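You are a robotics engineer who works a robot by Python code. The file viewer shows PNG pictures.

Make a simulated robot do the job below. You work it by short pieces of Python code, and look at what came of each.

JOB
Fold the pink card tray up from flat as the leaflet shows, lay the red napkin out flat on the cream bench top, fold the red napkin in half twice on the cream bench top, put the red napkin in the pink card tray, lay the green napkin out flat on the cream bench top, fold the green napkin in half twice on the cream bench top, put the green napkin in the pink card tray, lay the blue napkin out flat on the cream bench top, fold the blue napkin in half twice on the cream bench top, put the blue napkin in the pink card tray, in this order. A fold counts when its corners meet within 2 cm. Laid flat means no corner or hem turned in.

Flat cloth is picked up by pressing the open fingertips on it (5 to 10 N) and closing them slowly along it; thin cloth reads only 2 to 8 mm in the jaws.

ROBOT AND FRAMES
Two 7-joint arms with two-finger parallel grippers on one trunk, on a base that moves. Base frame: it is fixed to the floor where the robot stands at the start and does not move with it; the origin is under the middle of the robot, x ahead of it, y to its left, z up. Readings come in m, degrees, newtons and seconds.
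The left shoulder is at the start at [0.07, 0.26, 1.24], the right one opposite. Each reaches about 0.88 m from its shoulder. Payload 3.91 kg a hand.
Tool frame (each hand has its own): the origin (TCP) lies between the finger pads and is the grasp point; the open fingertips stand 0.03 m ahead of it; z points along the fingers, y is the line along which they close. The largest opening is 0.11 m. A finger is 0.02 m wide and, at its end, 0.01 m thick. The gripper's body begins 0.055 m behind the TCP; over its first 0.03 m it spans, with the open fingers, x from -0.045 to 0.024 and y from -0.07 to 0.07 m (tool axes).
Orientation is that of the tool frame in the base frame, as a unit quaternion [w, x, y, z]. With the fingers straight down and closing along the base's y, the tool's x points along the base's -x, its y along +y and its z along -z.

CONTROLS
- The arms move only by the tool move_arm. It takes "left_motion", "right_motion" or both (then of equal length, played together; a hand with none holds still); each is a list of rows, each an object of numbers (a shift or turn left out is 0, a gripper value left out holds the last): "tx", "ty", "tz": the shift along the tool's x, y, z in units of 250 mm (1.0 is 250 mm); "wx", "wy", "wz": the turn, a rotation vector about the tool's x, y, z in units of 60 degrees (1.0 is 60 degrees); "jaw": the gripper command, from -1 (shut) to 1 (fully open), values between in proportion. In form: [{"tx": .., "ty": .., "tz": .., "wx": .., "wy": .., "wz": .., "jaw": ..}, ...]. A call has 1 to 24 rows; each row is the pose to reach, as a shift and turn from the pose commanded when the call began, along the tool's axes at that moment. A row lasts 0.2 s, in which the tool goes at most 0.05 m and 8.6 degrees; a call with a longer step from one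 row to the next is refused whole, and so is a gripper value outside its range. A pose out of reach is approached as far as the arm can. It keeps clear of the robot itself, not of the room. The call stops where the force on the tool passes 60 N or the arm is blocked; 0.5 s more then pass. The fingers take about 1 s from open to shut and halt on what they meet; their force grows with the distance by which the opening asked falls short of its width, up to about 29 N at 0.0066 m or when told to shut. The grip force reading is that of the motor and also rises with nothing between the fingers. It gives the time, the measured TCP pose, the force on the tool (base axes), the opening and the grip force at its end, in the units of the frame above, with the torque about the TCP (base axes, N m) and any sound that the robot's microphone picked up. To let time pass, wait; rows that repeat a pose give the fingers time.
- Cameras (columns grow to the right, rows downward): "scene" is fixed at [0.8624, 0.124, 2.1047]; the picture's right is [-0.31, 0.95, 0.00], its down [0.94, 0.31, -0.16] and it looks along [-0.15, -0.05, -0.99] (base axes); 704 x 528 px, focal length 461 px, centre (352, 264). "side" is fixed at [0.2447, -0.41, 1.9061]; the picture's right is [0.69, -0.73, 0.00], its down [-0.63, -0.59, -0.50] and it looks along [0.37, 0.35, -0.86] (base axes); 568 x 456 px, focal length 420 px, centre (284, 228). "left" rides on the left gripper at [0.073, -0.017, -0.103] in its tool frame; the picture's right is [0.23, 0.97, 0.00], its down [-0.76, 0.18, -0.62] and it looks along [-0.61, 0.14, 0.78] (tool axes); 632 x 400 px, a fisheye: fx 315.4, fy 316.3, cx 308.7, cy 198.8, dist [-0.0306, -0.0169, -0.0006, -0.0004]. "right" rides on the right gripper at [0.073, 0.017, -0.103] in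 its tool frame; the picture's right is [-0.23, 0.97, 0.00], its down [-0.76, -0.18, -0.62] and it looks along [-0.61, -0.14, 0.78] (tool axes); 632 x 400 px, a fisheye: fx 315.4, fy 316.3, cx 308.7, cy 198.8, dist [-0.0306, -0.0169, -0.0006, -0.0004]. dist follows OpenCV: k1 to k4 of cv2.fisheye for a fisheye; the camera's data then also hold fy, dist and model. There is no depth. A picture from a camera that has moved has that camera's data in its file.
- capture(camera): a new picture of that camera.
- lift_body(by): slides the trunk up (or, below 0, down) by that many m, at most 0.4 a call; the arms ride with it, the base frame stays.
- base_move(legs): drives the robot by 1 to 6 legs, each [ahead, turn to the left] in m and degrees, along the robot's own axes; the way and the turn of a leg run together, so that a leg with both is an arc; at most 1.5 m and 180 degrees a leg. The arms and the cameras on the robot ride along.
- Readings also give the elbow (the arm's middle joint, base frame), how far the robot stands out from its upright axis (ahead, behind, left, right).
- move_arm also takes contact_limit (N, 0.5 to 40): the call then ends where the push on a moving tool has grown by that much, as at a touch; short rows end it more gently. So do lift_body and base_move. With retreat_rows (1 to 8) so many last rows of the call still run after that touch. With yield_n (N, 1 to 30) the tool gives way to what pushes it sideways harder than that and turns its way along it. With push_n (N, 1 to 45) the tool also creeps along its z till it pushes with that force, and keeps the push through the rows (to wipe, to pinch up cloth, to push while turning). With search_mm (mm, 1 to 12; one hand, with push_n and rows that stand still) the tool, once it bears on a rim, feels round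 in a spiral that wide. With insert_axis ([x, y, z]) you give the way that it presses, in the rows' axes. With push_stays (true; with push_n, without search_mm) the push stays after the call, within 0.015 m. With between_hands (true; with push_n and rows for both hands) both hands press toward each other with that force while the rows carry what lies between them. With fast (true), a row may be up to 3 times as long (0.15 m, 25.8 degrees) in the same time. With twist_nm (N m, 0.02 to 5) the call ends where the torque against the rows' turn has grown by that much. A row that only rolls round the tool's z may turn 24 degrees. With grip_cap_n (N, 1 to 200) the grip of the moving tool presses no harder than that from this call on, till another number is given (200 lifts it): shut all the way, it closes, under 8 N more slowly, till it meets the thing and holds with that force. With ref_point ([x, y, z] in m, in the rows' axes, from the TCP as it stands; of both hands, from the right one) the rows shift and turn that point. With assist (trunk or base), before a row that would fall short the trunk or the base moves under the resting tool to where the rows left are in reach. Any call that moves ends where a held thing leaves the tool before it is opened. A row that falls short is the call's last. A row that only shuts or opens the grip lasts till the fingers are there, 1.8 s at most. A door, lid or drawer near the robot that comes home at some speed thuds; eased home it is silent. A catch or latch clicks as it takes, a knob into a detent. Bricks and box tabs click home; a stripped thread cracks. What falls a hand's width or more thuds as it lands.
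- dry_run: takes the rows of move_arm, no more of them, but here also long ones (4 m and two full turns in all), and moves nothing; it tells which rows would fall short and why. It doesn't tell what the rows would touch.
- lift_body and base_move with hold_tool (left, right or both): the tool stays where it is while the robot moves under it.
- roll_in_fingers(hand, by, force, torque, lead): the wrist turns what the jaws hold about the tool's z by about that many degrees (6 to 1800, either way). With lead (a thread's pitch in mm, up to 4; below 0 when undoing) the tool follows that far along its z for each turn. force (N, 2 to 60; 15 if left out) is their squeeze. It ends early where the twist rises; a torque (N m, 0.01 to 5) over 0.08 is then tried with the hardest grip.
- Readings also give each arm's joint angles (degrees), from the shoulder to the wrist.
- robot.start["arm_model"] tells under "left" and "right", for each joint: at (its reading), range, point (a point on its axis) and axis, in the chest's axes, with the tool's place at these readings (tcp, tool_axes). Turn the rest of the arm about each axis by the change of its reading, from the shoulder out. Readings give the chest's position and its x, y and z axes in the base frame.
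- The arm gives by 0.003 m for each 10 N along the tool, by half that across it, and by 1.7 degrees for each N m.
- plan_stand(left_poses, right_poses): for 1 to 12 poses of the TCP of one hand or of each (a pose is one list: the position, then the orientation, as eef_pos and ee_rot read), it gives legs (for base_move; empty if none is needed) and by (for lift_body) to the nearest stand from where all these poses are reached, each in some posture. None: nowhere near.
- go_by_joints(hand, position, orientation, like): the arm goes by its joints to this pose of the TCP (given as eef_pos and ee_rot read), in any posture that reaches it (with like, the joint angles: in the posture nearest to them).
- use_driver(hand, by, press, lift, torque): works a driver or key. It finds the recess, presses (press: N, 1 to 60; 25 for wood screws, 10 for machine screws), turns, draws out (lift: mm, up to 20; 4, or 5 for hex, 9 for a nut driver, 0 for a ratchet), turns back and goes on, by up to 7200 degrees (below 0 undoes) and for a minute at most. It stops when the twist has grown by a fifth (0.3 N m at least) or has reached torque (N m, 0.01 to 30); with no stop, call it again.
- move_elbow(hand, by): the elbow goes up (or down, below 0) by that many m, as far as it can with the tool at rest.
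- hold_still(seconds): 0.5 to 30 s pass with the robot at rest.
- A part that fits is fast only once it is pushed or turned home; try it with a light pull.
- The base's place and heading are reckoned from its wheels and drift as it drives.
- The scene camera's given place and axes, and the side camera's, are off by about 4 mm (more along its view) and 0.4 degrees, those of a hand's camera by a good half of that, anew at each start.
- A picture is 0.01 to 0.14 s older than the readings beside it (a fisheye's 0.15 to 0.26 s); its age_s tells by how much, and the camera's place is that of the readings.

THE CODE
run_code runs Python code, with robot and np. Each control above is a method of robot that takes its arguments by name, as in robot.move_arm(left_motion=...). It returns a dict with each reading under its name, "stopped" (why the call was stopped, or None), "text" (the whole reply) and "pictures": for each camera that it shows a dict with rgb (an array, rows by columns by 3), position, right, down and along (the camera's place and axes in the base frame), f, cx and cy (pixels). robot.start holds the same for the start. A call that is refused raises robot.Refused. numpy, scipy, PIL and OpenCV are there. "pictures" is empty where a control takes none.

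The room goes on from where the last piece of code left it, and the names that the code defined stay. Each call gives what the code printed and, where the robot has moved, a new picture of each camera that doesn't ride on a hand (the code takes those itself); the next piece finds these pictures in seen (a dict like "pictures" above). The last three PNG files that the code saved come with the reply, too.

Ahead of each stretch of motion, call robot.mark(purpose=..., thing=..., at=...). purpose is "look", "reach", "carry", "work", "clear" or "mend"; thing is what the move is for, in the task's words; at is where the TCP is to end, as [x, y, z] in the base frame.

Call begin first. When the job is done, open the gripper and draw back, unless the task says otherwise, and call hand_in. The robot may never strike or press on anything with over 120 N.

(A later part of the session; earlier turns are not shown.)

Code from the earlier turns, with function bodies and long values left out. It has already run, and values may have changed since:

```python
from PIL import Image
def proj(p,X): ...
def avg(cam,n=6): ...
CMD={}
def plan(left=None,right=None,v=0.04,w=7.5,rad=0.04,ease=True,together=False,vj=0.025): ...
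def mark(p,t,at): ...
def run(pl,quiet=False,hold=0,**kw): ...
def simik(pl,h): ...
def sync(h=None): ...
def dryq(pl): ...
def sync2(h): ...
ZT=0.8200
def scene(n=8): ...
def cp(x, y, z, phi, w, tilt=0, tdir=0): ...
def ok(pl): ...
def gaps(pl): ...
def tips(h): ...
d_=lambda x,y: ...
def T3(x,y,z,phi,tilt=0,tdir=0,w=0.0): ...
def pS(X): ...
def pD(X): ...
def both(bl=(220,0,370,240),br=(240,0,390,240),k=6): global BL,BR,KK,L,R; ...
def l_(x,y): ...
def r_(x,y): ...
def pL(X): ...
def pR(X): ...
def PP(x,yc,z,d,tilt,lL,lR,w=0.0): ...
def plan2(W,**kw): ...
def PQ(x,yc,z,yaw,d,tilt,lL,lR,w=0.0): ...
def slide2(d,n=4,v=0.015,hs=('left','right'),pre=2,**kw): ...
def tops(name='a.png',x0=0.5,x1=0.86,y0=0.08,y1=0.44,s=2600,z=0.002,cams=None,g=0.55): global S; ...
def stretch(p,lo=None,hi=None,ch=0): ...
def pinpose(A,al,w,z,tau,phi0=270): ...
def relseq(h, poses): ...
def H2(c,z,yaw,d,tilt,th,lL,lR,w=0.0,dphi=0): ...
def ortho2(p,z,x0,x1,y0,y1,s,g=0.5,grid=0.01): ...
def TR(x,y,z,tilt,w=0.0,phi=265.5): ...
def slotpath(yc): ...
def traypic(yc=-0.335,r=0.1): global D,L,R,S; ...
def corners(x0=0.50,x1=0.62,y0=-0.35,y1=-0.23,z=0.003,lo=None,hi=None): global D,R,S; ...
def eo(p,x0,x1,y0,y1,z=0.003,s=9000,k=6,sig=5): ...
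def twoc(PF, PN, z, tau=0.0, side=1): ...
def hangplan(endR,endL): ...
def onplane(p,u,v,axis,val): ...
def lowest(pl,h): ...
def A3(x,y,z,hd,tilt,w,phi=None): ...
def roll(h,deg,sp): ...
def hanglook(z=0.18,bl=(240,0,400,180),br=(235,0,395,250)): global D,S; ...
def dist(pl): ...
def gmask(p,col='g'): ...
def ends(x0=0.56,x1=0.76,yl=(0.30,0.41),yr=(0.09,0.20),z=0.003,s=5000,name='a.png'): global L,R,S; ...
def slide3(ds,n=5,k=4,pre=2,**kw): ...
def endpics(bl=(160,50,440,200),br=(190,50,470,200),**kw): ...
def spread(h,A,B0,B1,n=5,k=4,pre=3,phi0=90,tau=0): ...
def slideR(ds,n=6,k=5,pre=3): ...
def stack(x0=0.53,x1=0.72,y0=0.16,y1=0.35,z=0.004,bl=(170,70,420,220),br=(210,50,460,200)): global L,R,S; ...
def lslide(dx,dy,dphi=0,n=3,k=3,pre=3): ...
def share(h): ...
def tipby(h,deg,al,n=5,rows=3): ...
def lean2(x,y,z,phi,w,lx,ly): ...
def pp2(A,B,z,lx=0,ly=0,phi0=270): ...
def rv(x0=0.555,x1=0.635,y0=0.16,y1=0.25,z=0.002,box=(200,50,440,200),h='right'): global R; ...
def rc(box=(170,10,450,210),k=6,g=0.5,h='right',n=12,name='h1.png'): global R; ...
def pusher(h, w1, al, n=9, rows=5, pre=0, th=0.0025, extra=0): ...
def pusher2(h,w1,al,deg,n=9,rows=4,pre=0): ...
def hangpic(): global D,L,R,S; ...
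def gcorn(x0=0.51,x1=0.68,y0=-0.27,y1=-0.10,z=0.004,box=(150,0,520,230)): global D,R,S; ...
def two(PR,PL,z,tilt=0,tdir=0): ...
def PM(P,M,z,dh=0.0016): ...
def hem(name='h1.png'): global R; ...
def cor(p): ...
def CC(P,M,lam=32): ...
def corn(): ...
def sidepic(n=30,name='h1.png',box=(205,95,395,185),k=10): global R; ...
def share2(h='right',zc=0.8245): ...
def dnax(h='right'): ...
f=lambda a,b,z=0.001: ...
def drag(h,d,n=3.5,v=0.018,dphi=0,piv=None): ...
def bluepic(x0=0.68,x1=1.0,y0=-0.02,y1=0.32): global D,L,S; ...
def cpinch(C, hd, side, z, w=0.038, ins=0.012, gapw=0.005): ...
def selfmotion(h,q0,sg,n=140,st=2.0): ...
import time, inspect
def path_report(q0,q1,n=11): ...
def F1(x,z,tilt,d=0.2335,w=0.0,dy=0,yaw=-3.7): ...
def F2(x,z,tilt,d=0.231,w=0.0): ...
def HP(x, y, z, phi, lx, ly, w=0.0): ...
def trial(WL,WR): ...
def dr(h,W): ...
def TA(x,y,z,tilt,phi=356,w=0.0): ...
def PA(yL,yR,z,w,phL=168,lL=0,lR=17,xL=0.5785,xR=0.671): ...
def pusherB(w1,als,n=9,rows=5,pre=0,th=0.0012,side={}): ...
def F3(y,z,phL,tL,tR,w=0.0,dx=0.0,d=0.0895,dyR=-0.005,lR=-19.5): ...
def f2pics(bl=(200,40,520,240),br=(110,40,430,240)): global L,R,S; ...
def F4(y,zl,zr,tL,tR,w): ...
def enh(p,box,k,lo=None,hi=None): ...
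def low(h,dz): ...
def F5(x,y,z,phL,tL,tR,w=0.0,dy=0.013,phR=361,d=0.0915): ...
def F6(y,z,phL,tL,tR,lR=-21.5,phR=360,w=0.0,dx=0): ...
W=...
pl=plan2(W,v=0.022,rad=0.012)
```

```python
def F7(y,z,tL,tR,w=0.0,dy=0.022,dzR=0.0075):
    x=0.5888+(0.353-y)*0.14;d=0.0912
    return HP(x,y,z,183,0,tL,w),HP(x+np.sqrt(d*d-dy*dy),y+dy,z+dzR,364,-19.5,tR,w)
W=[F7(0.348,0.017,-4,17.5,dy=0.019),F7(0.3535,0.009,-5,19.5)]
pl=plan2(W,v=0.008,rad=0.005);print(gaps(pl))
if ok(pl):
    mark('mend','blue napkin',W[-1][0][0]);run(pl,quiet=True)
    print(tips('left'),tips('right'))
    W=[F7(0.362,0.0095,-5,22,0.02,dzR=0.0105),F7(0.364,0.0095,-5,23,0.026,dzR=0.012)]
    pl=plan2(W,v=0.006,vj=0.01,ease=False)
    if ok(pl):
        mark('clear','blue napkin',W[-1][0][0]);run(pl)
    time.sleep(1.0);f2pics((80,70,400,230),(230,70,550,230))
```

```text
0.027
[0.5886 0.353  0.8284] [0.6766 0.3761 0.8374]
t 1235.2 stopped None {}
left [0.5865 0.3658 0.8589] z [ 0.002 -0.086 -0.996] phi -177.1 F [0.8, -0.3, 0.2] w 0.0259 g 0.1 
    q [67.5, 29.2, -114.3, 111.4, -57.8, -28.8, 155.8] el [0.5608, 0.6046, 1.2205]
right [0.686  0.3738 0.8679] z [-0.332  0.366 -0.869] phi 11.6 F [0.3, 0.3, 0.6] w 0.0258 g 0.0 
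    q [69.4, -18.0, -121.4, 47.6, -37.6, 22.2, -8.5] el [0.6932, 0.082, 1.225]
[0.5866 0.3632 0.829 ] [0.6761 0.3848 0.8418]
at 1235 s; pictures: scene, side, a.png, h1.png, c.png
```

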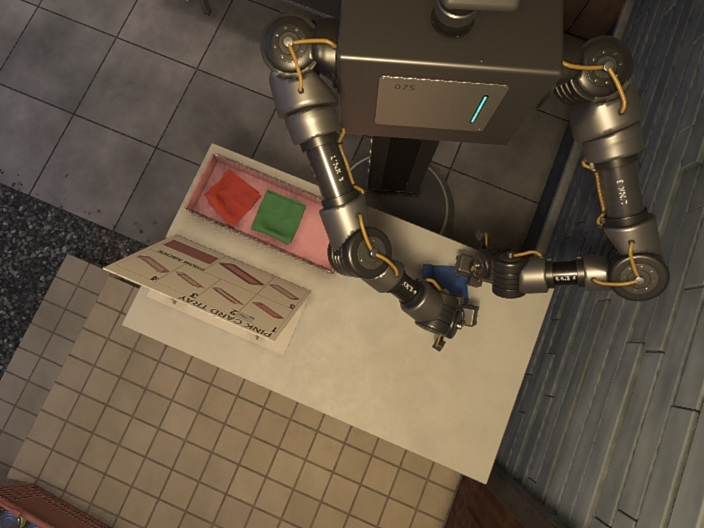

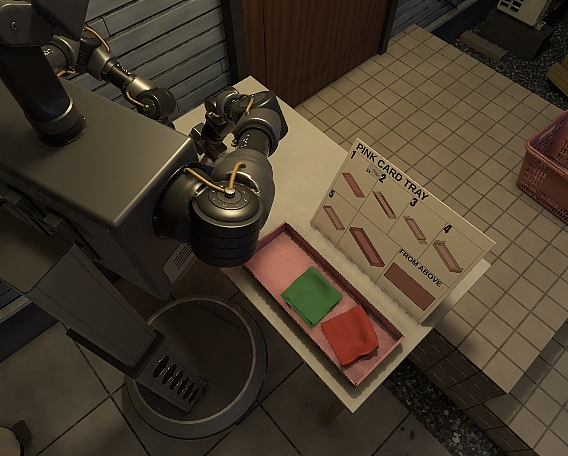

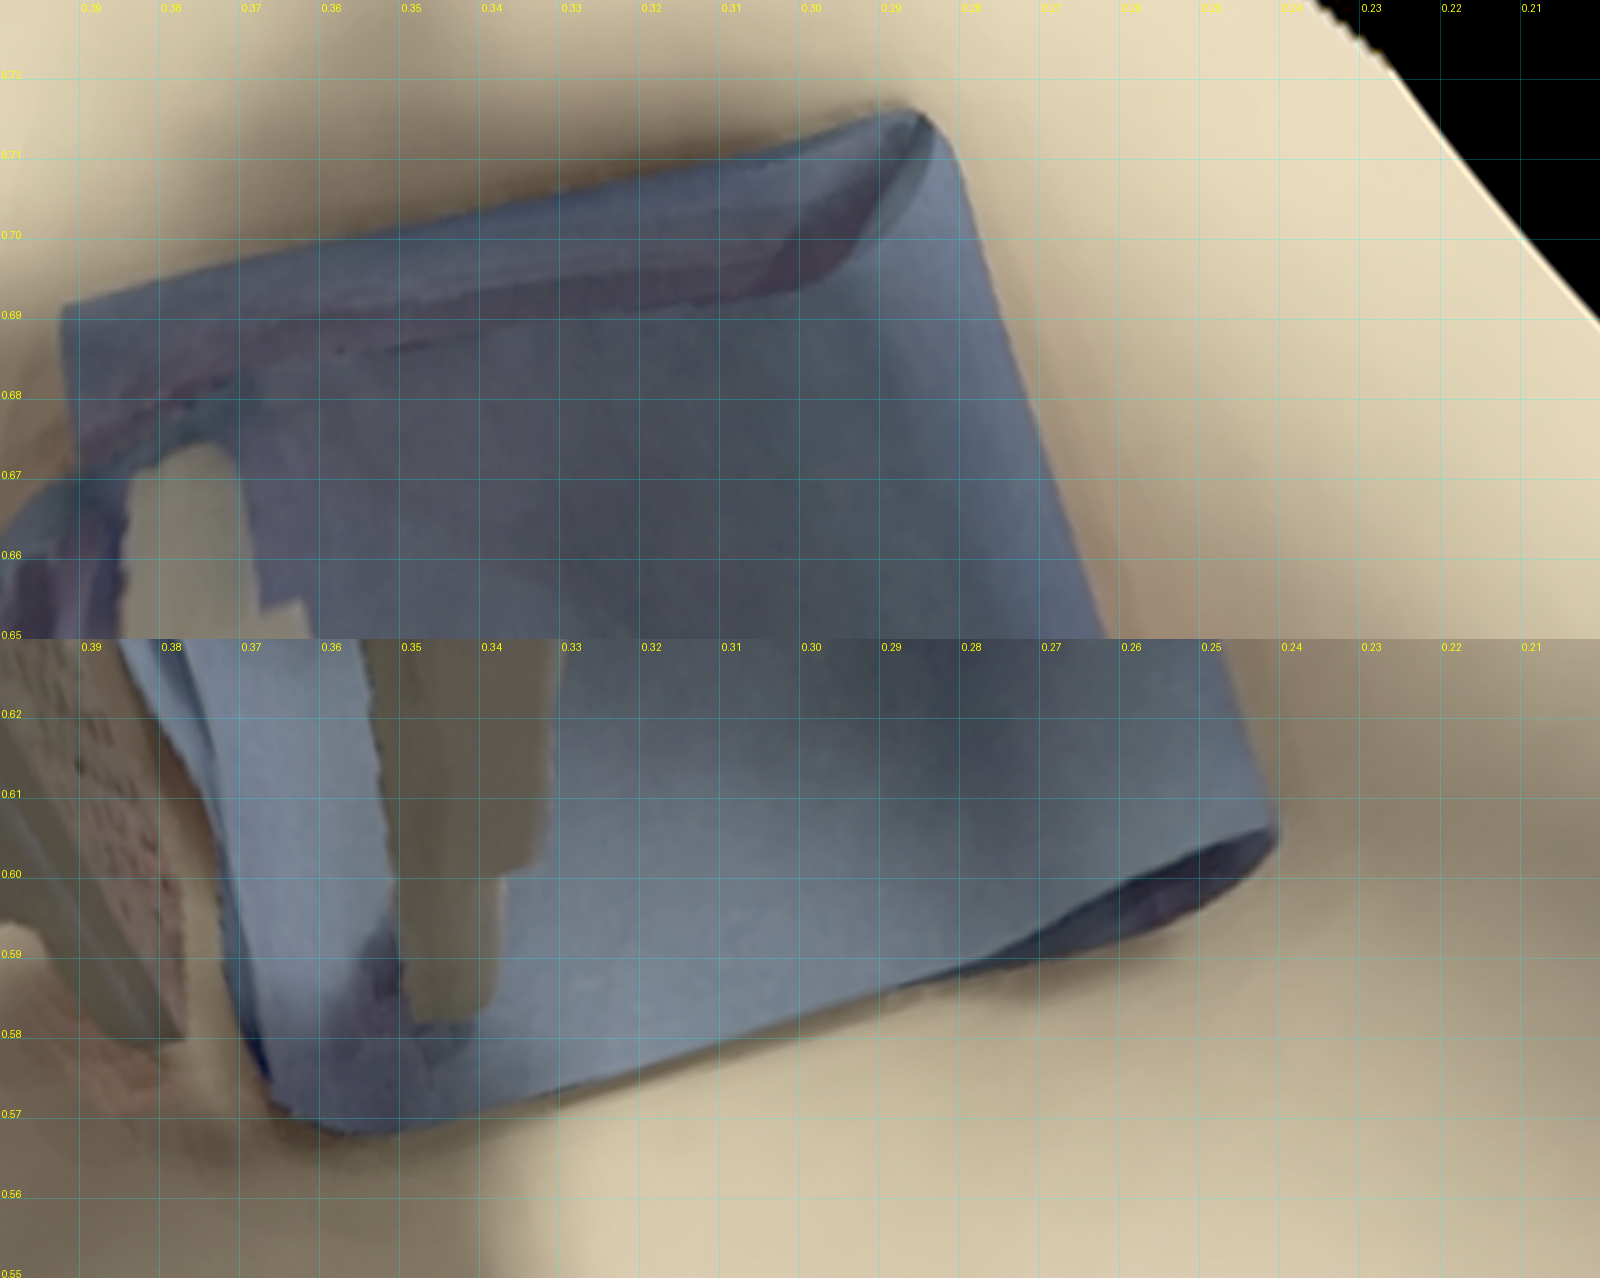

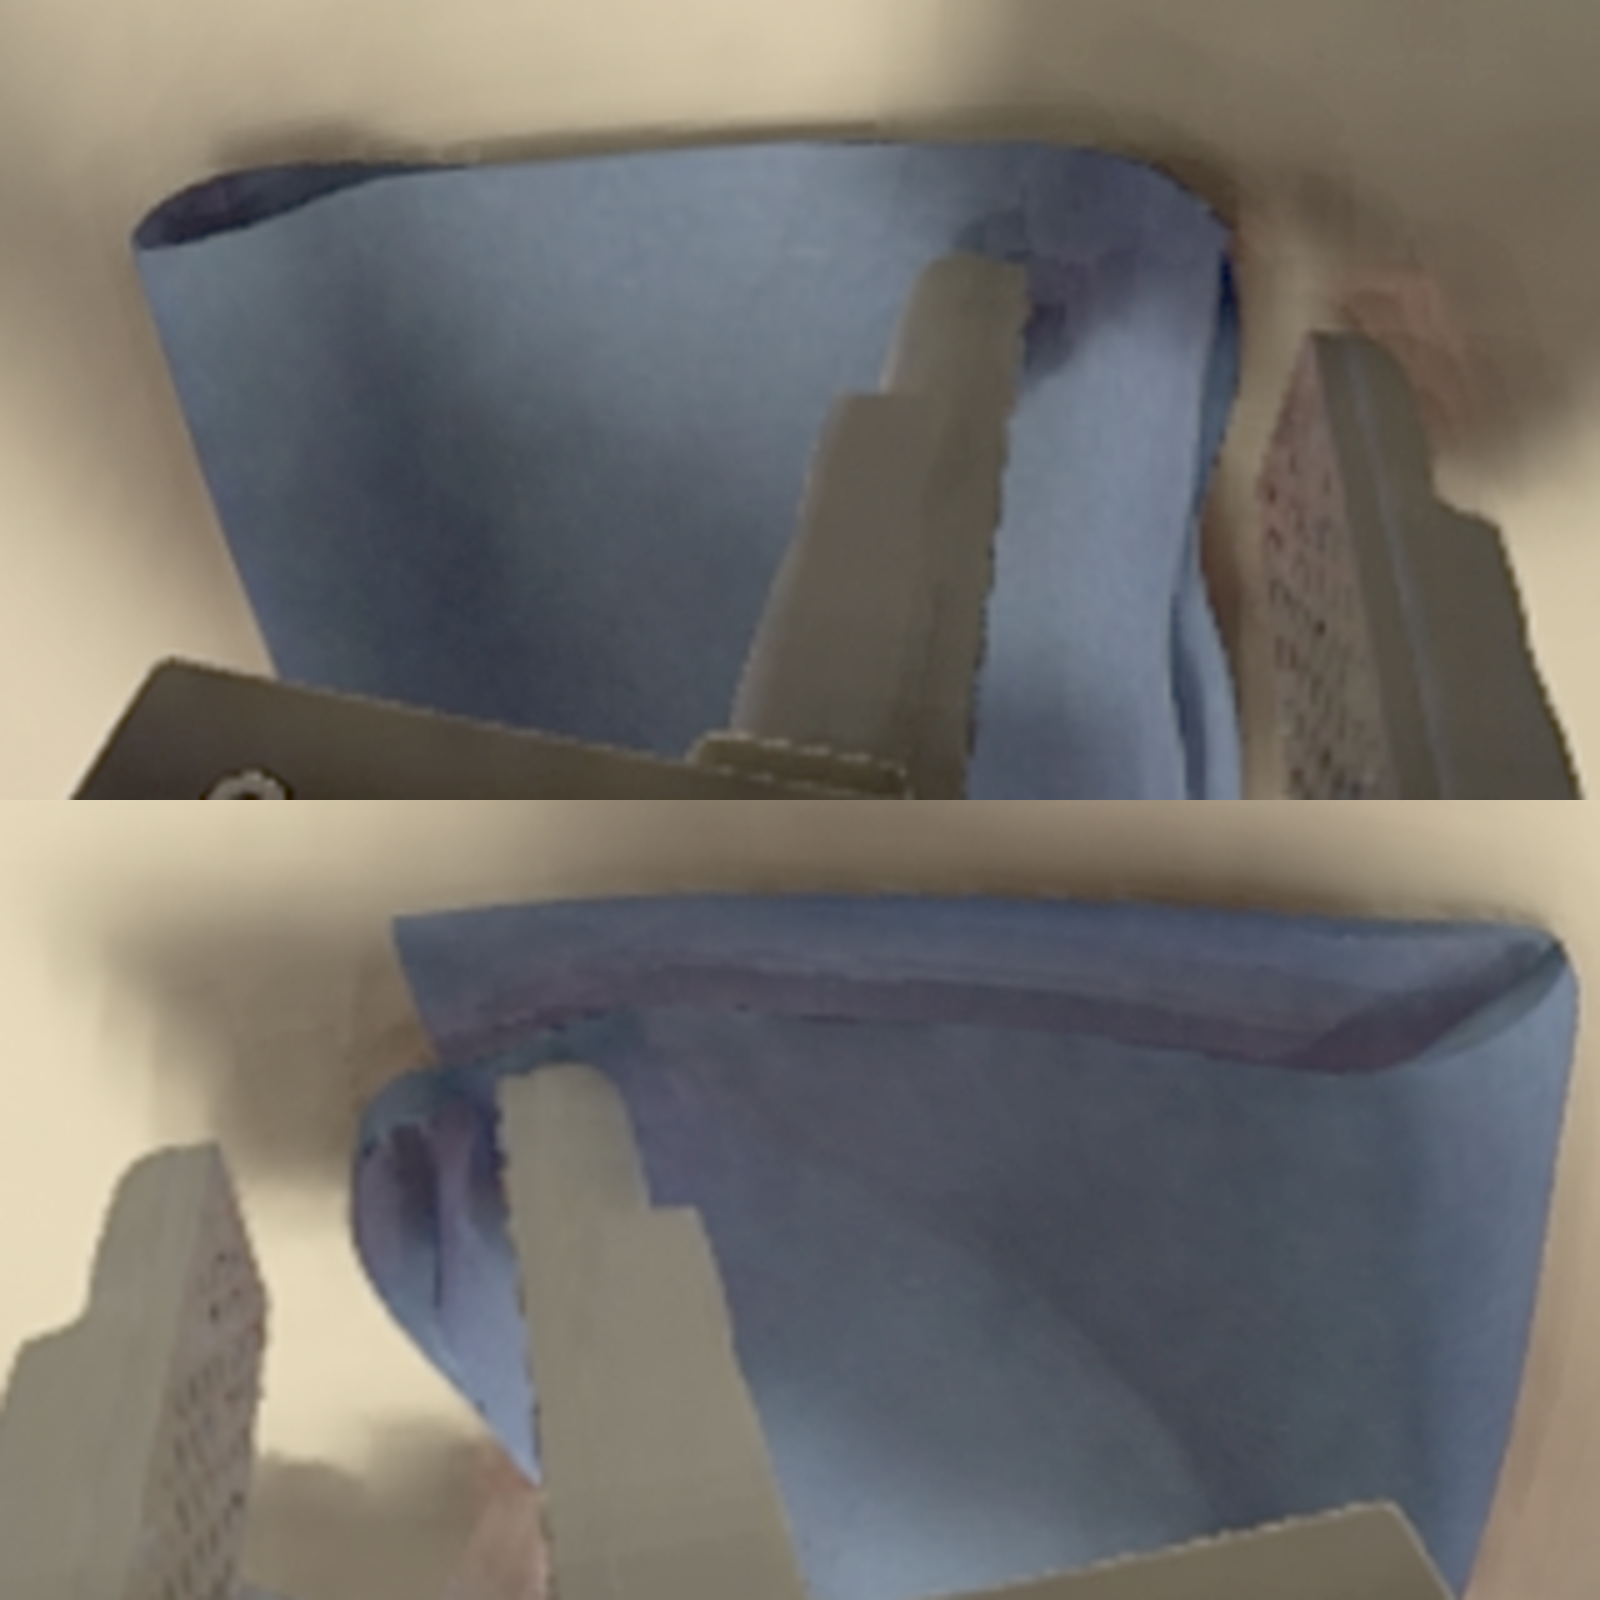

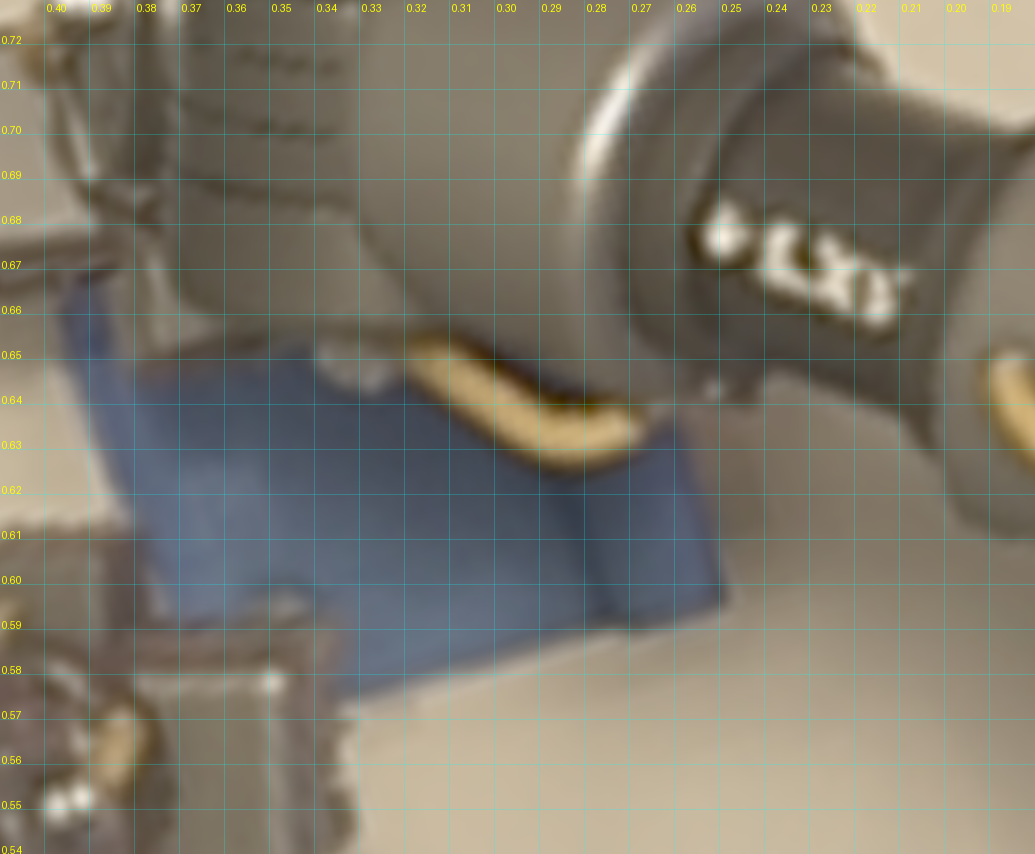

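```python
sync('left');sync('right')
pL,RL,_=CMD['left'];pR,RR,_=CMD['right']
WL=[(pL+[0,0.002,0.028],RL,0.028),cp(0.578,0.39,0.06,165,0.03),cp(0.59,0.43,0.06,120,0.03,6,90),cp(0.665,0.465,0.035,72,0.03)]
WR=[(pR+[0,0.003,0.028],RR,0.028),HP(0.682,0.33,0.065,368,-16,12,0.04),HP(0.665,0.285,0.065,373,-6,3,0.052),cp(0.652,0.280,0.055,376,0.058,-2,286)]
pl=plan(left=WL,right=WR,together=True,v=0.035,w=8,rad=0.02)
print(len(pl['left']),gaps(pl),simik(pl,'left'),dryq(pl)[:300])
```

```text
17 0.024 (array([0.61, 0.61, 0.61, 0.61, 0.61, 0.61, 0.61, 0.61, 0.61, 0.61, 0.62, 0.62, 0.63, 0.63, 0.63, 0.63, 0.63]), array([  81.,   32., -123.,  100.,  -53.,  -14.,   34.])) every row is in reach
at 1235 s; pictures: scene, side
```

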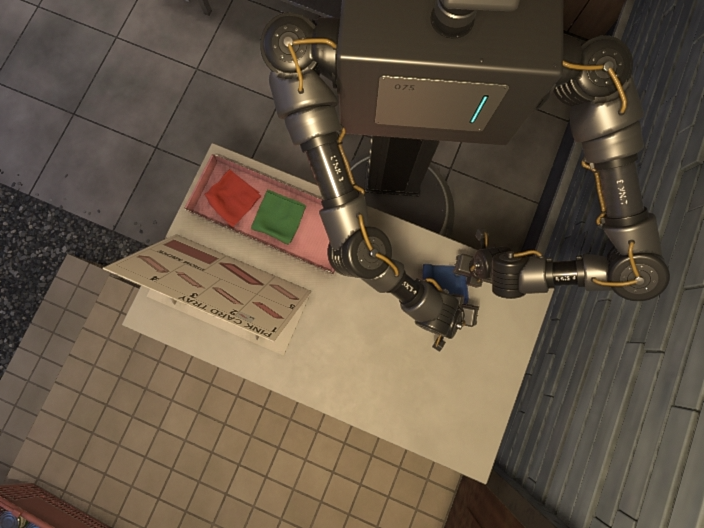

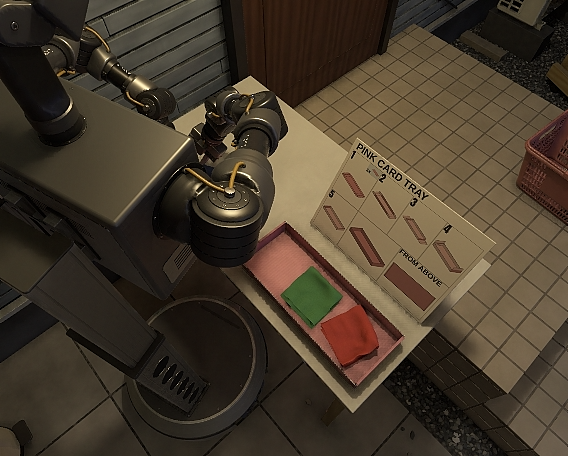

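```python
WL=[(pL+[0,0.002,0.022],RL,0.028),cp(0.575,0.375,0.045,180,0.04,2,90)]
WR=[(pR+[0,0.003,0.022],RR,0.028),HP(0.684,0.355,0.062,367,-19,16,0.04)]
pl=plan(left=WL,right=WR,together=True,v=0.022,w=8,rad=0.012)
print(len(pl['left']),gaps(pl),simik(pl,'left')[0].max())
if ok(pl):
    mark('clear','blue napkin',WL[-1][0]);run(pl)
    time.sleep(1.5)
    L=avg('left',20);R=avg('right',16);S=scene(12)
    ims=[ortho2(R,0.002,0.62,0.73,0.23,0.42,8000,0.5,0.01),ortho2(L,0.002,0.55,0.63,0.23,0.42,8000,0.5,0.01)]
    im=Image.new('RGB',(ims[0].width,ims[0].height+ims[1].height));im.paste(ims[0],(0,0));im.paste(ims[1],(0,ims[0].height));im.save('a.png')
    a=enh(L,(230,60,350,170),8);b=enh(R,(220,60,340,200),8)
    im=Image.new('RGB',(1920,1120));im.paste(a,(0,0));im.paste(b,(960,0));im.save('h1.png')
    ortho2(S,0.002,0.54,0.73,0.20,0.43,4500,0.55,0.01).save('c.png')
    print(L['position'],R['position'])
```

```text
5 0.028 0.61
t 1237.1 stopped None {}
left [0.5762 0.3758 0.8952] z [-0.002  0.036 -0.999] phi 179.9 F [0.0, 0.1, -0.5] w 0.04 g 0.1 
    q [73.2, 24.7, -117.3, 118.4, -68.2, -29.7, 168.7] el [0.5886, 0.5845, 1.2528]
right [0.6937 0.3476 0.909 ] z [-0.329  0.257 -0.909] phi 12.2 F [-0.6, 0.4, 0.4] w 0.0399 g 0.2 
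    q [77.1, -16.0, -122.0, 57.3, -42.6, 22.6, -4.1] el [0.7157, 0.0765, 1.274]
[0.5025 0.3536 0.9978] [0.797  0.3204 0.9779]
at 1237 s; pictures: scene, side, a.png, h1.png, c.png
```

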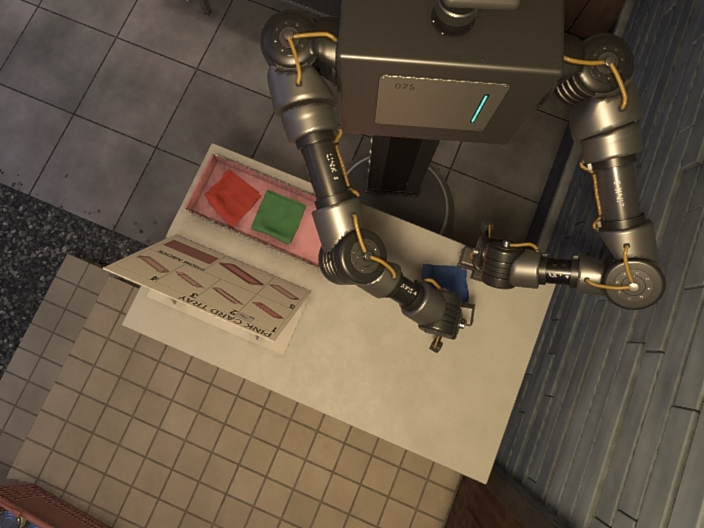

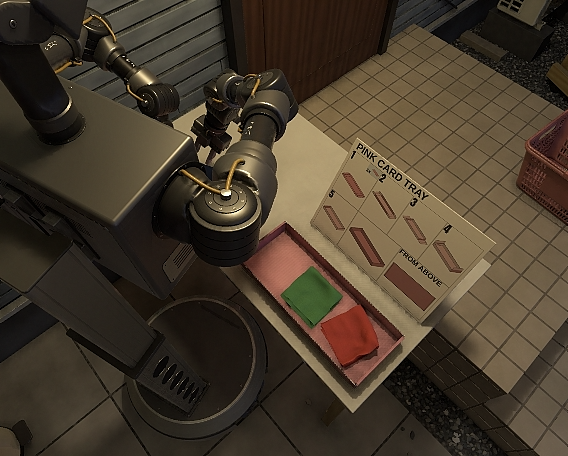

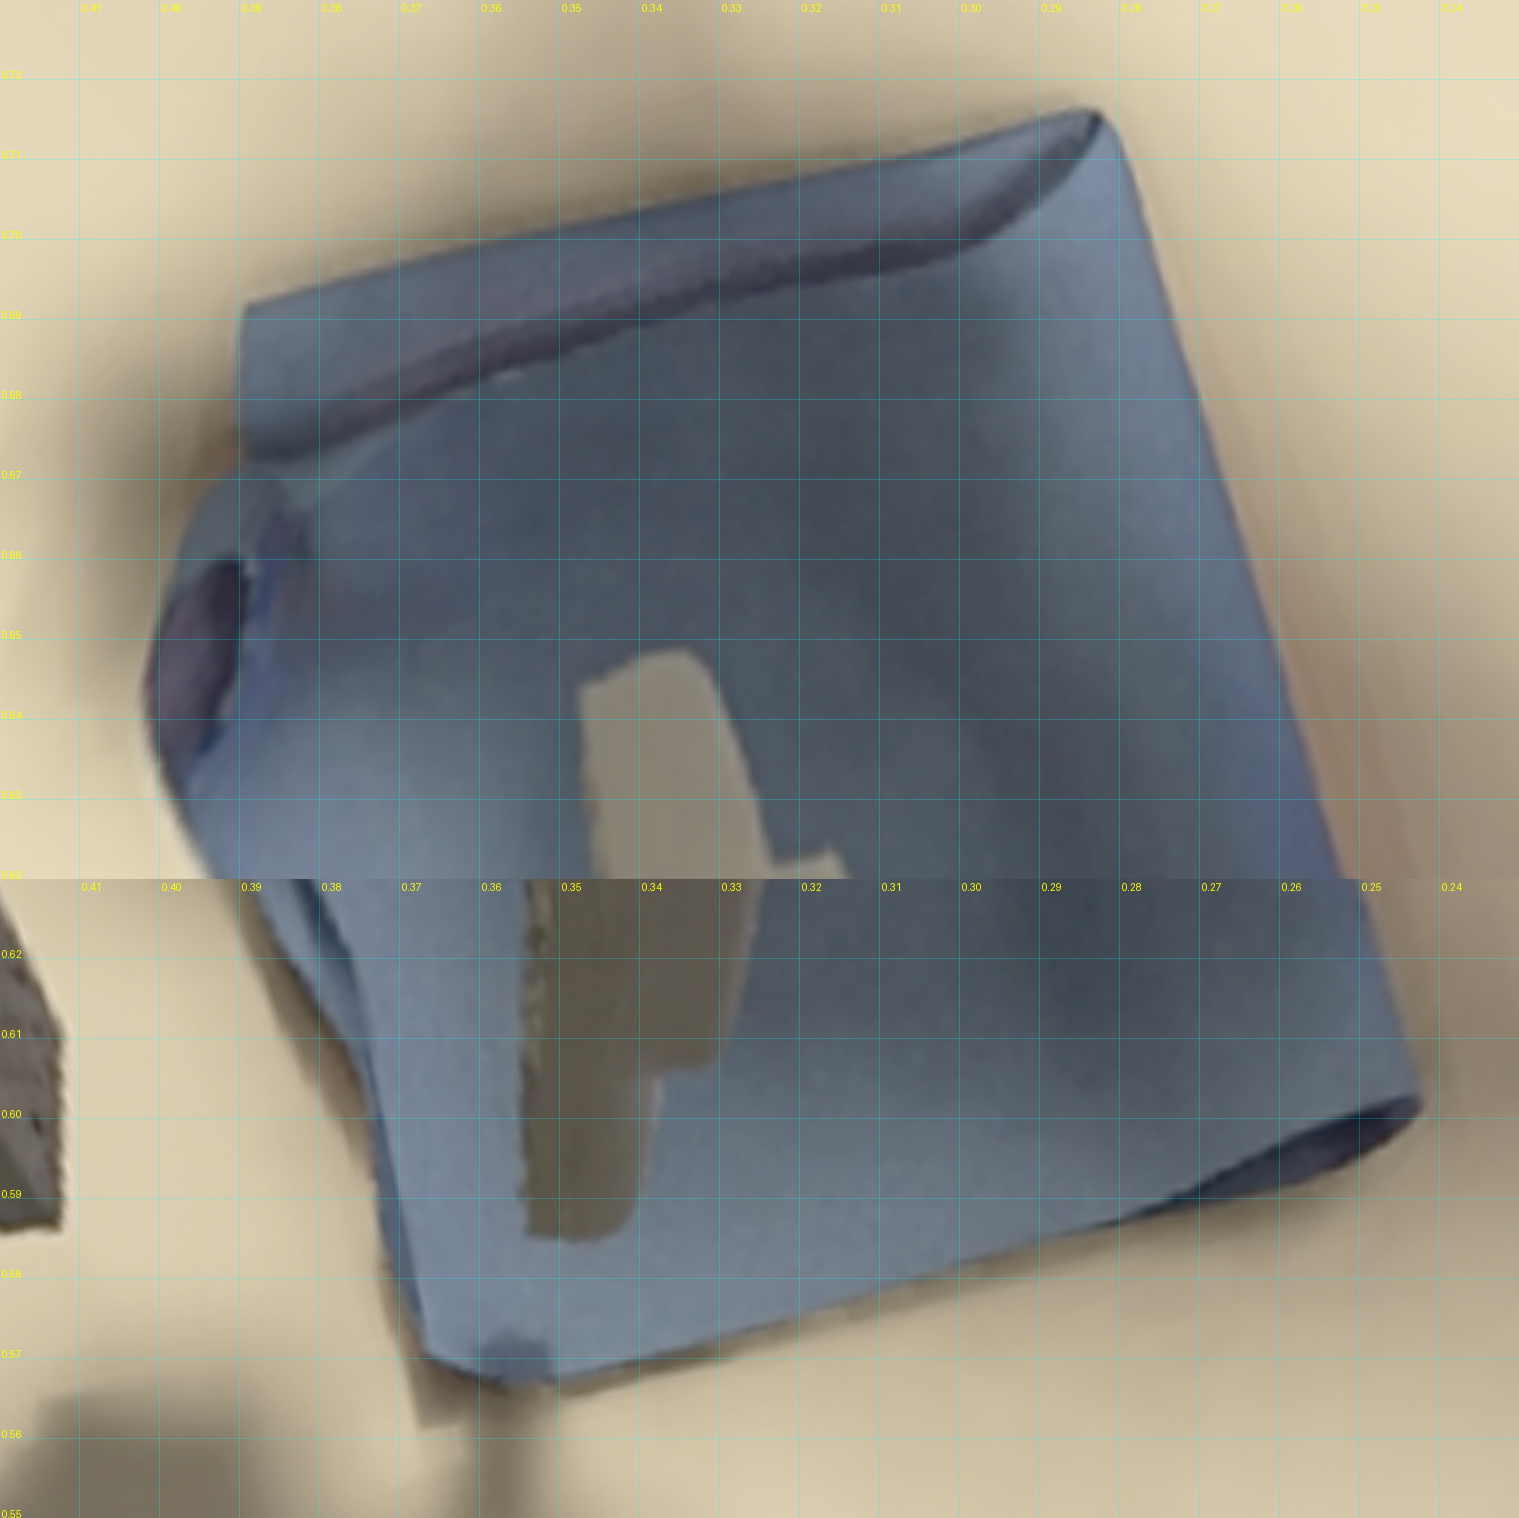

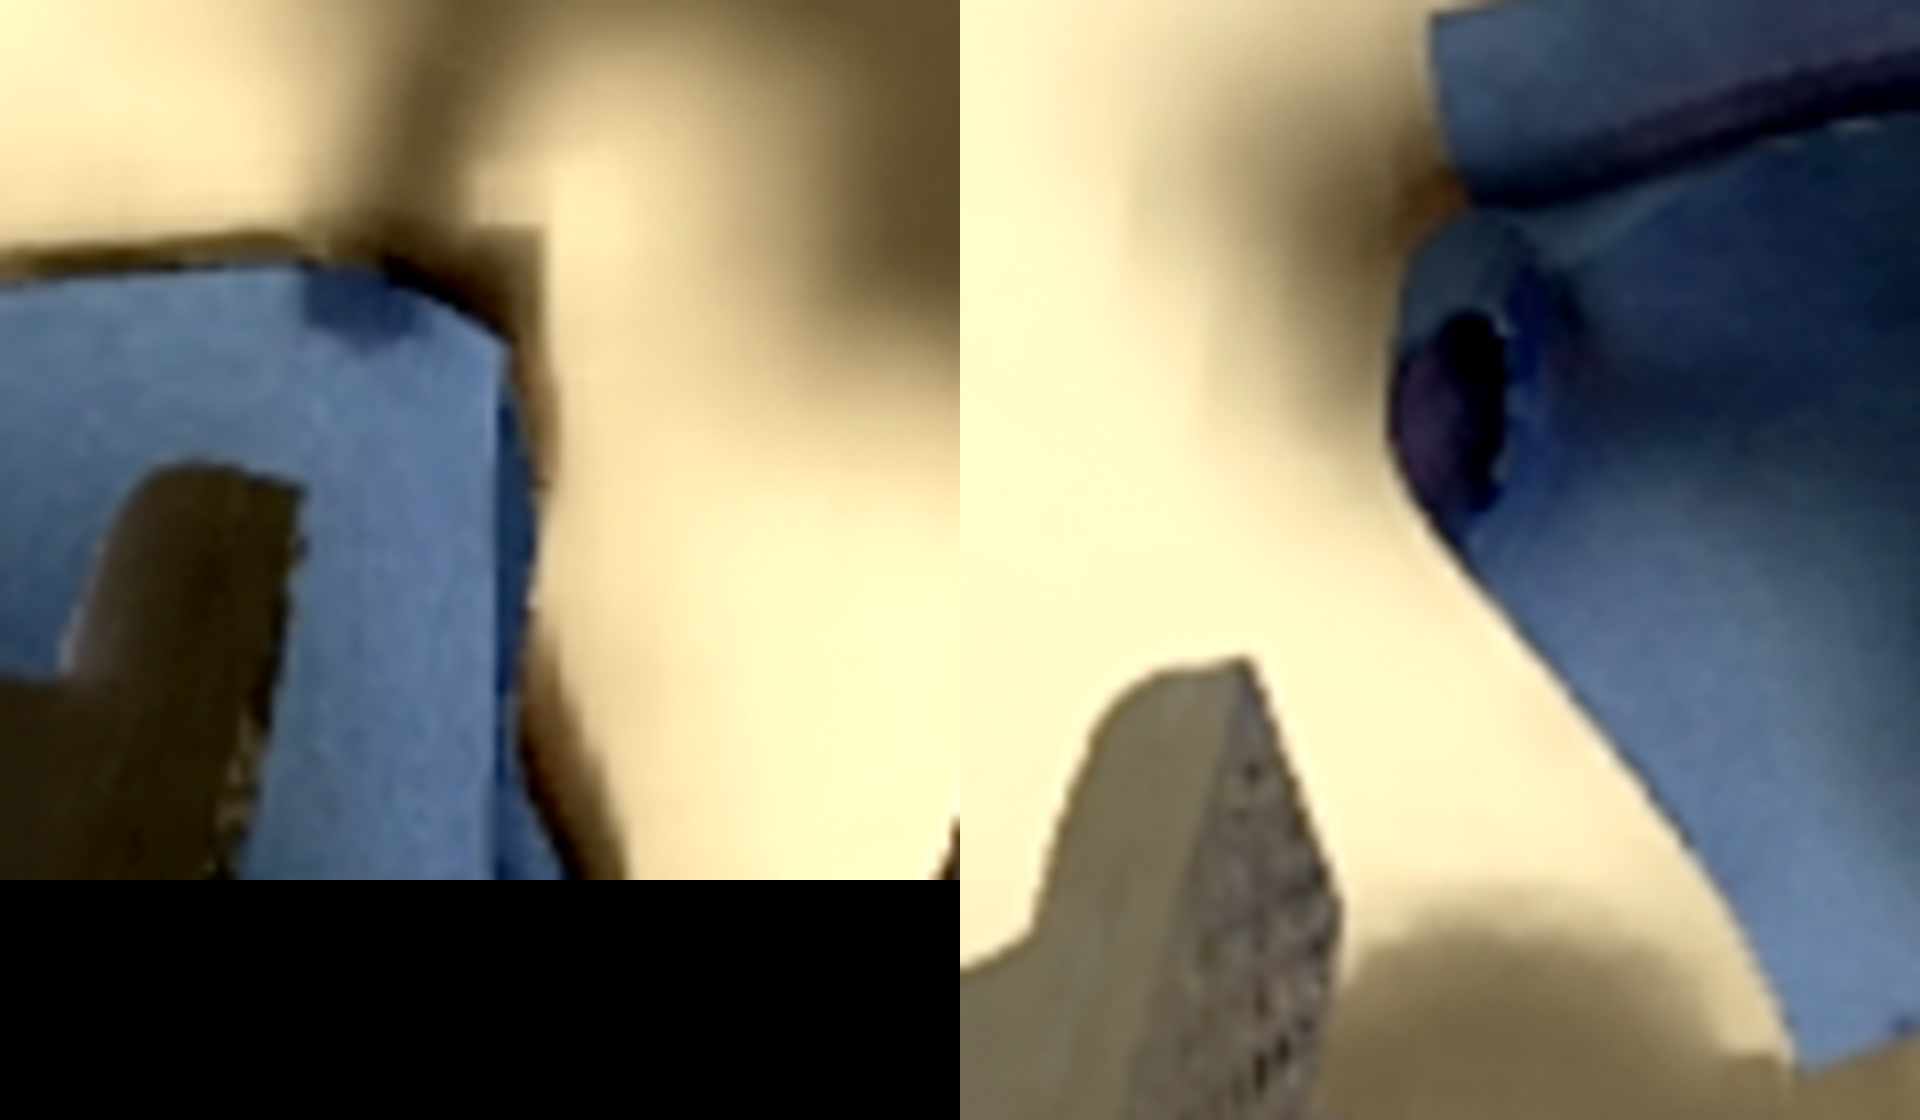

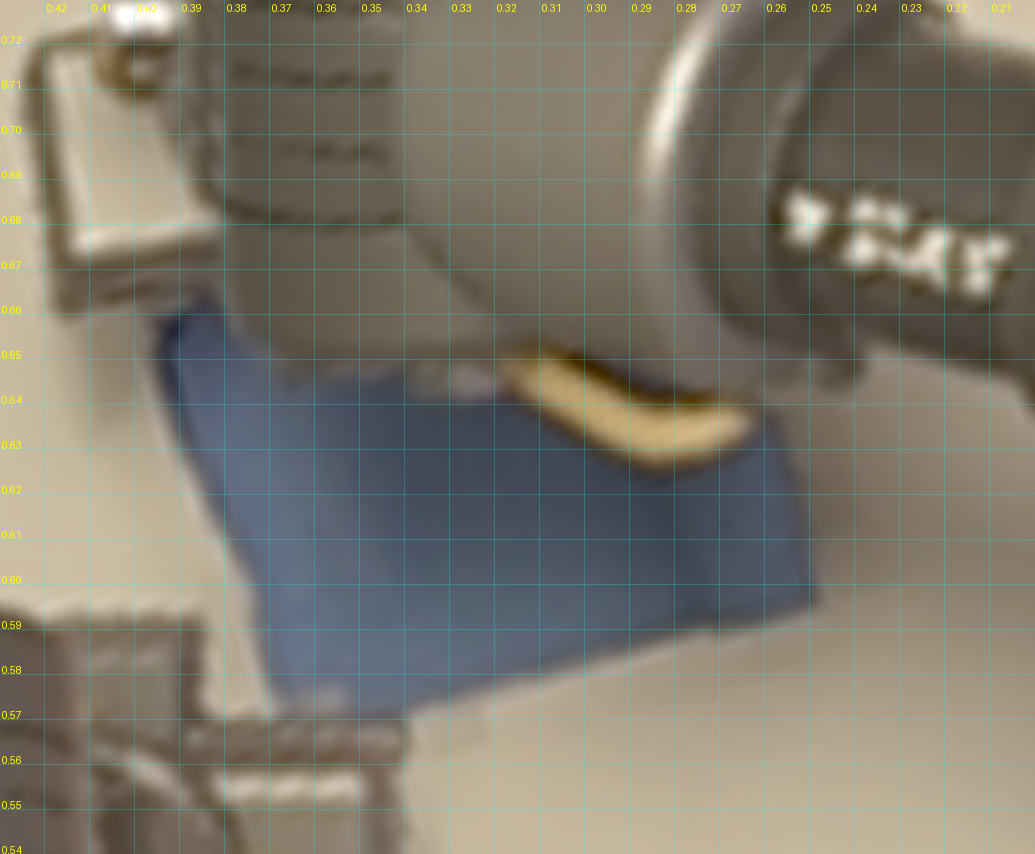

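```python
L=avg('left',40);R=avg('right',20)
def enh2(p,box,k,g=0.5,hi=0.55):
    a=p['rgb'][box[1]:box[3],box[0]:box[2]].astype(float);a=(a/255)**g
    lo=np.percentile(a,0.5);a=np.clip((a-lo)/(hi-lo),0,1)*255
    return Image.fromarray(a.astype(np.uint8)).resize(((box[2]-box[0])*k,(box[3]-box[1])*k),Image.BICUBIC)
enh2(L,(245,80,305,120),28,0.5,0.62).save('h1.png')
# fold-side end seen from the left camera
print(proj(L,[0.684,0.378,ZT+0.028]),proj(L,[0.693,0.388,ZT+0.003]))
enh2(L,(270,150,360,230),14,0.5,0.9).save('a.png')
```

```text
[277.5841 263.1537] [288.7764 248.0918]
at 1237 s; pictures: h1.png, a.png
```

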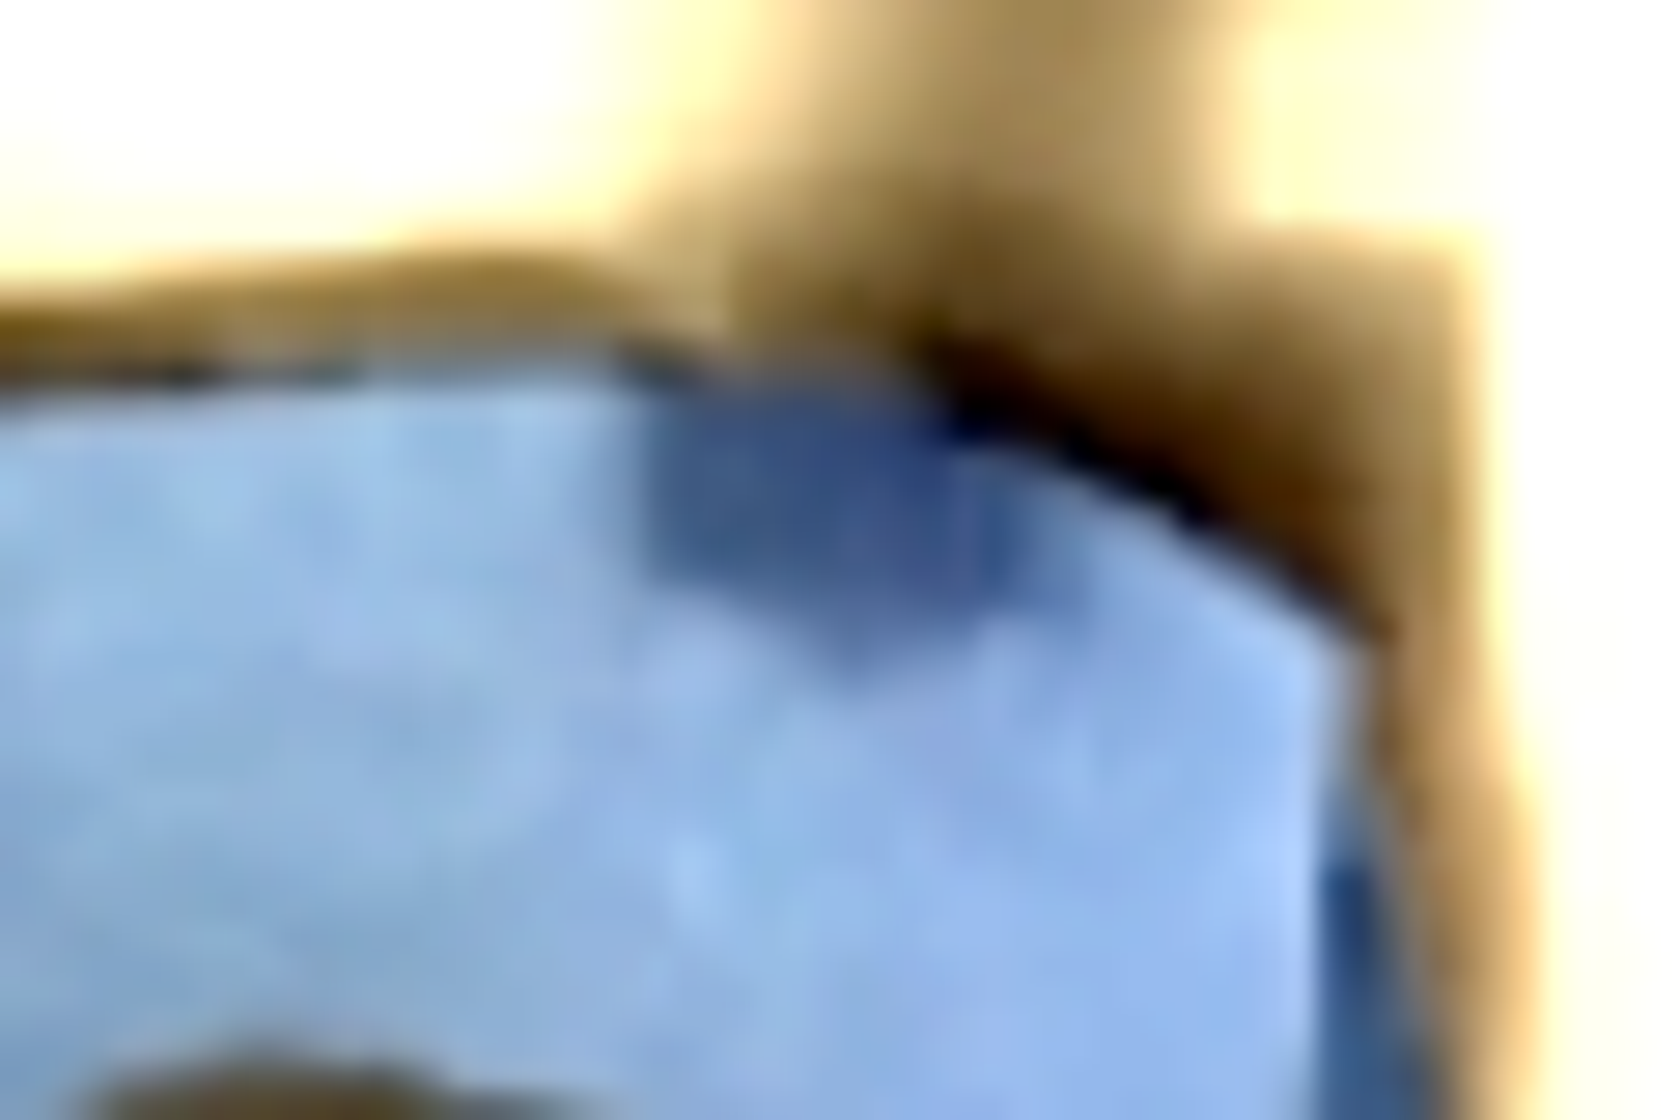

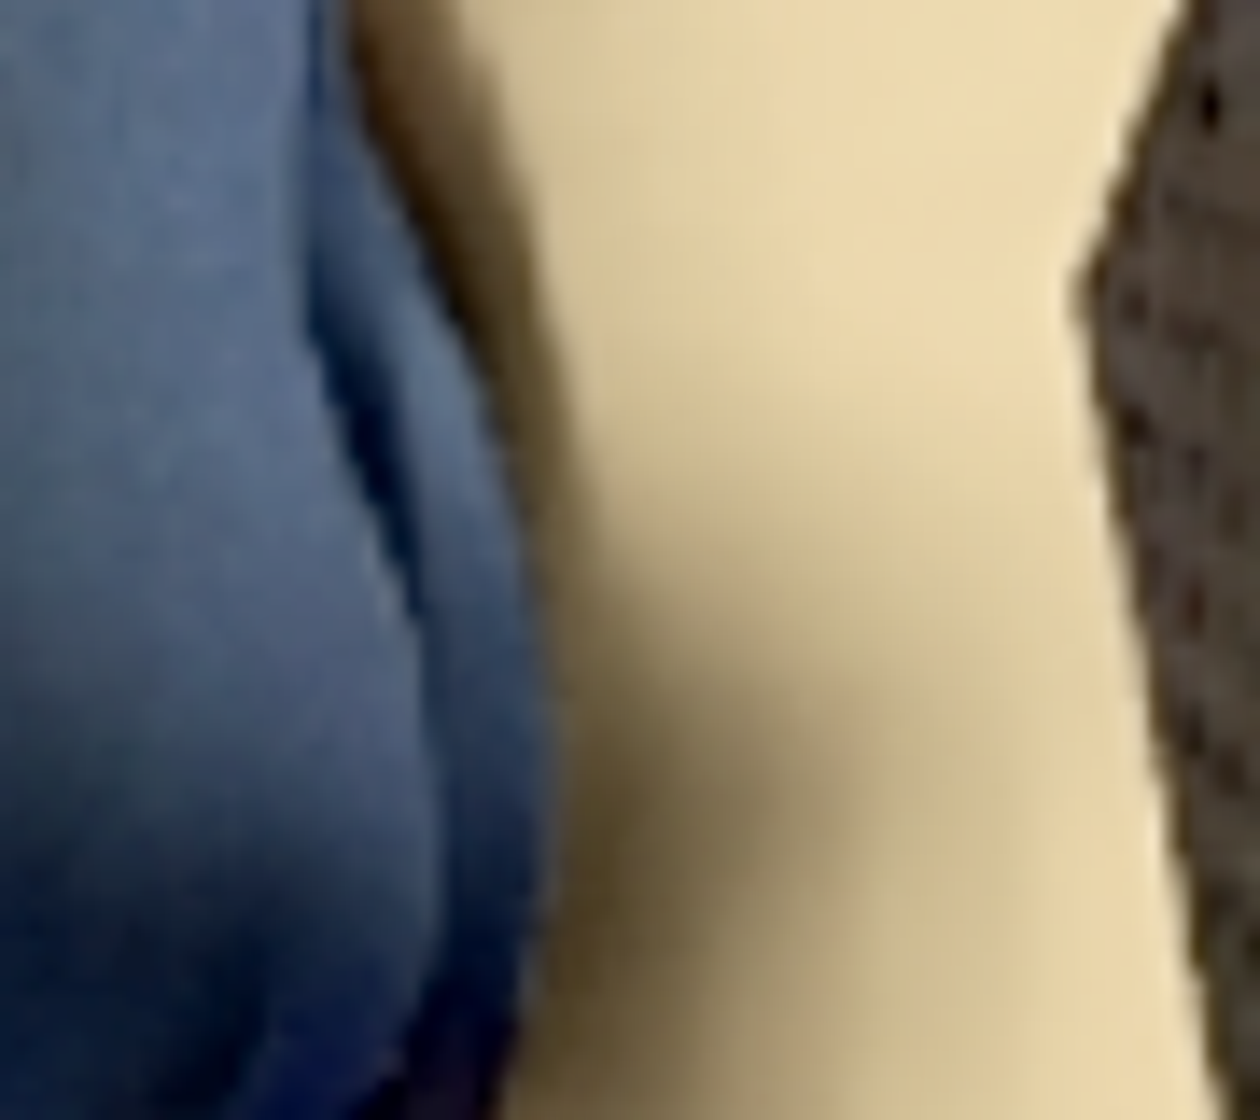

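```python
gL=lambda y,z,w: HP(0.5865-(y-0.355)*0.17,y,z,190,0,-4,w)
gR=lambda y,z,w: HP(0.6775-(y-0.372)*0.2,y,z,369,-19.5,18.5,w)
WL=[gL(0.372,0.022,0.032),gL(0.371,0.0048,0.03)]
WR=[gR(0.381,0.042,0.028),gR(0.385,0.0145,0.025)]
pl=plan(left=WL,right=WR,together=True,v=0.018,w=7,rad=0.01);print(gaps(pl),simik(pl,'left')[0].max(),len(pl['left']))
if ok(pl):
    mark('mend','blue napkin',WL[-1][0]);run(pl)
    L=avg('left',14);R=avg('right',14)
    a=enh(L,(240,80,360,230),8);b=enh(R,(250,90,370,240),8)
    im=Image.new('RGB',(1920,1200));im.paste(a,(0,0));im.paste(b,(960,0));im.save('h1.png')
    print(tips('left'),tips('right'))
```

```text
0.026 0.61 5
t 1238.8 stopped None {}
left [0.5846 0.3725 0.8564] z [ 0.002 -0.07  -0.998] phi -170.1 F [-0.4, 0.3, 0.3] w 0.0309 g 0.0 
    q [66.8, 29.6, -114.5, 110.6, -57.9, -29.4, 162.0] el [0.5579, 0.6016, 1.2187]
right [0.6843 0.3778 0.8631] z [-0.333  0.3   -0.894] phi 15.0 F [-0.4, -0.3, 0.1] w 0.0248 g 0.1 
    q [69.1, -23.2, -128.1, 40.5, -37.9, 28.3, -10.1] el [0.6713, 0.1082, 1.2286]
[0.5847 0.3704 0.8265] [0.6743 0.3868 0.8363]
at 1239 s; pictures: scene, side, h1.png
```

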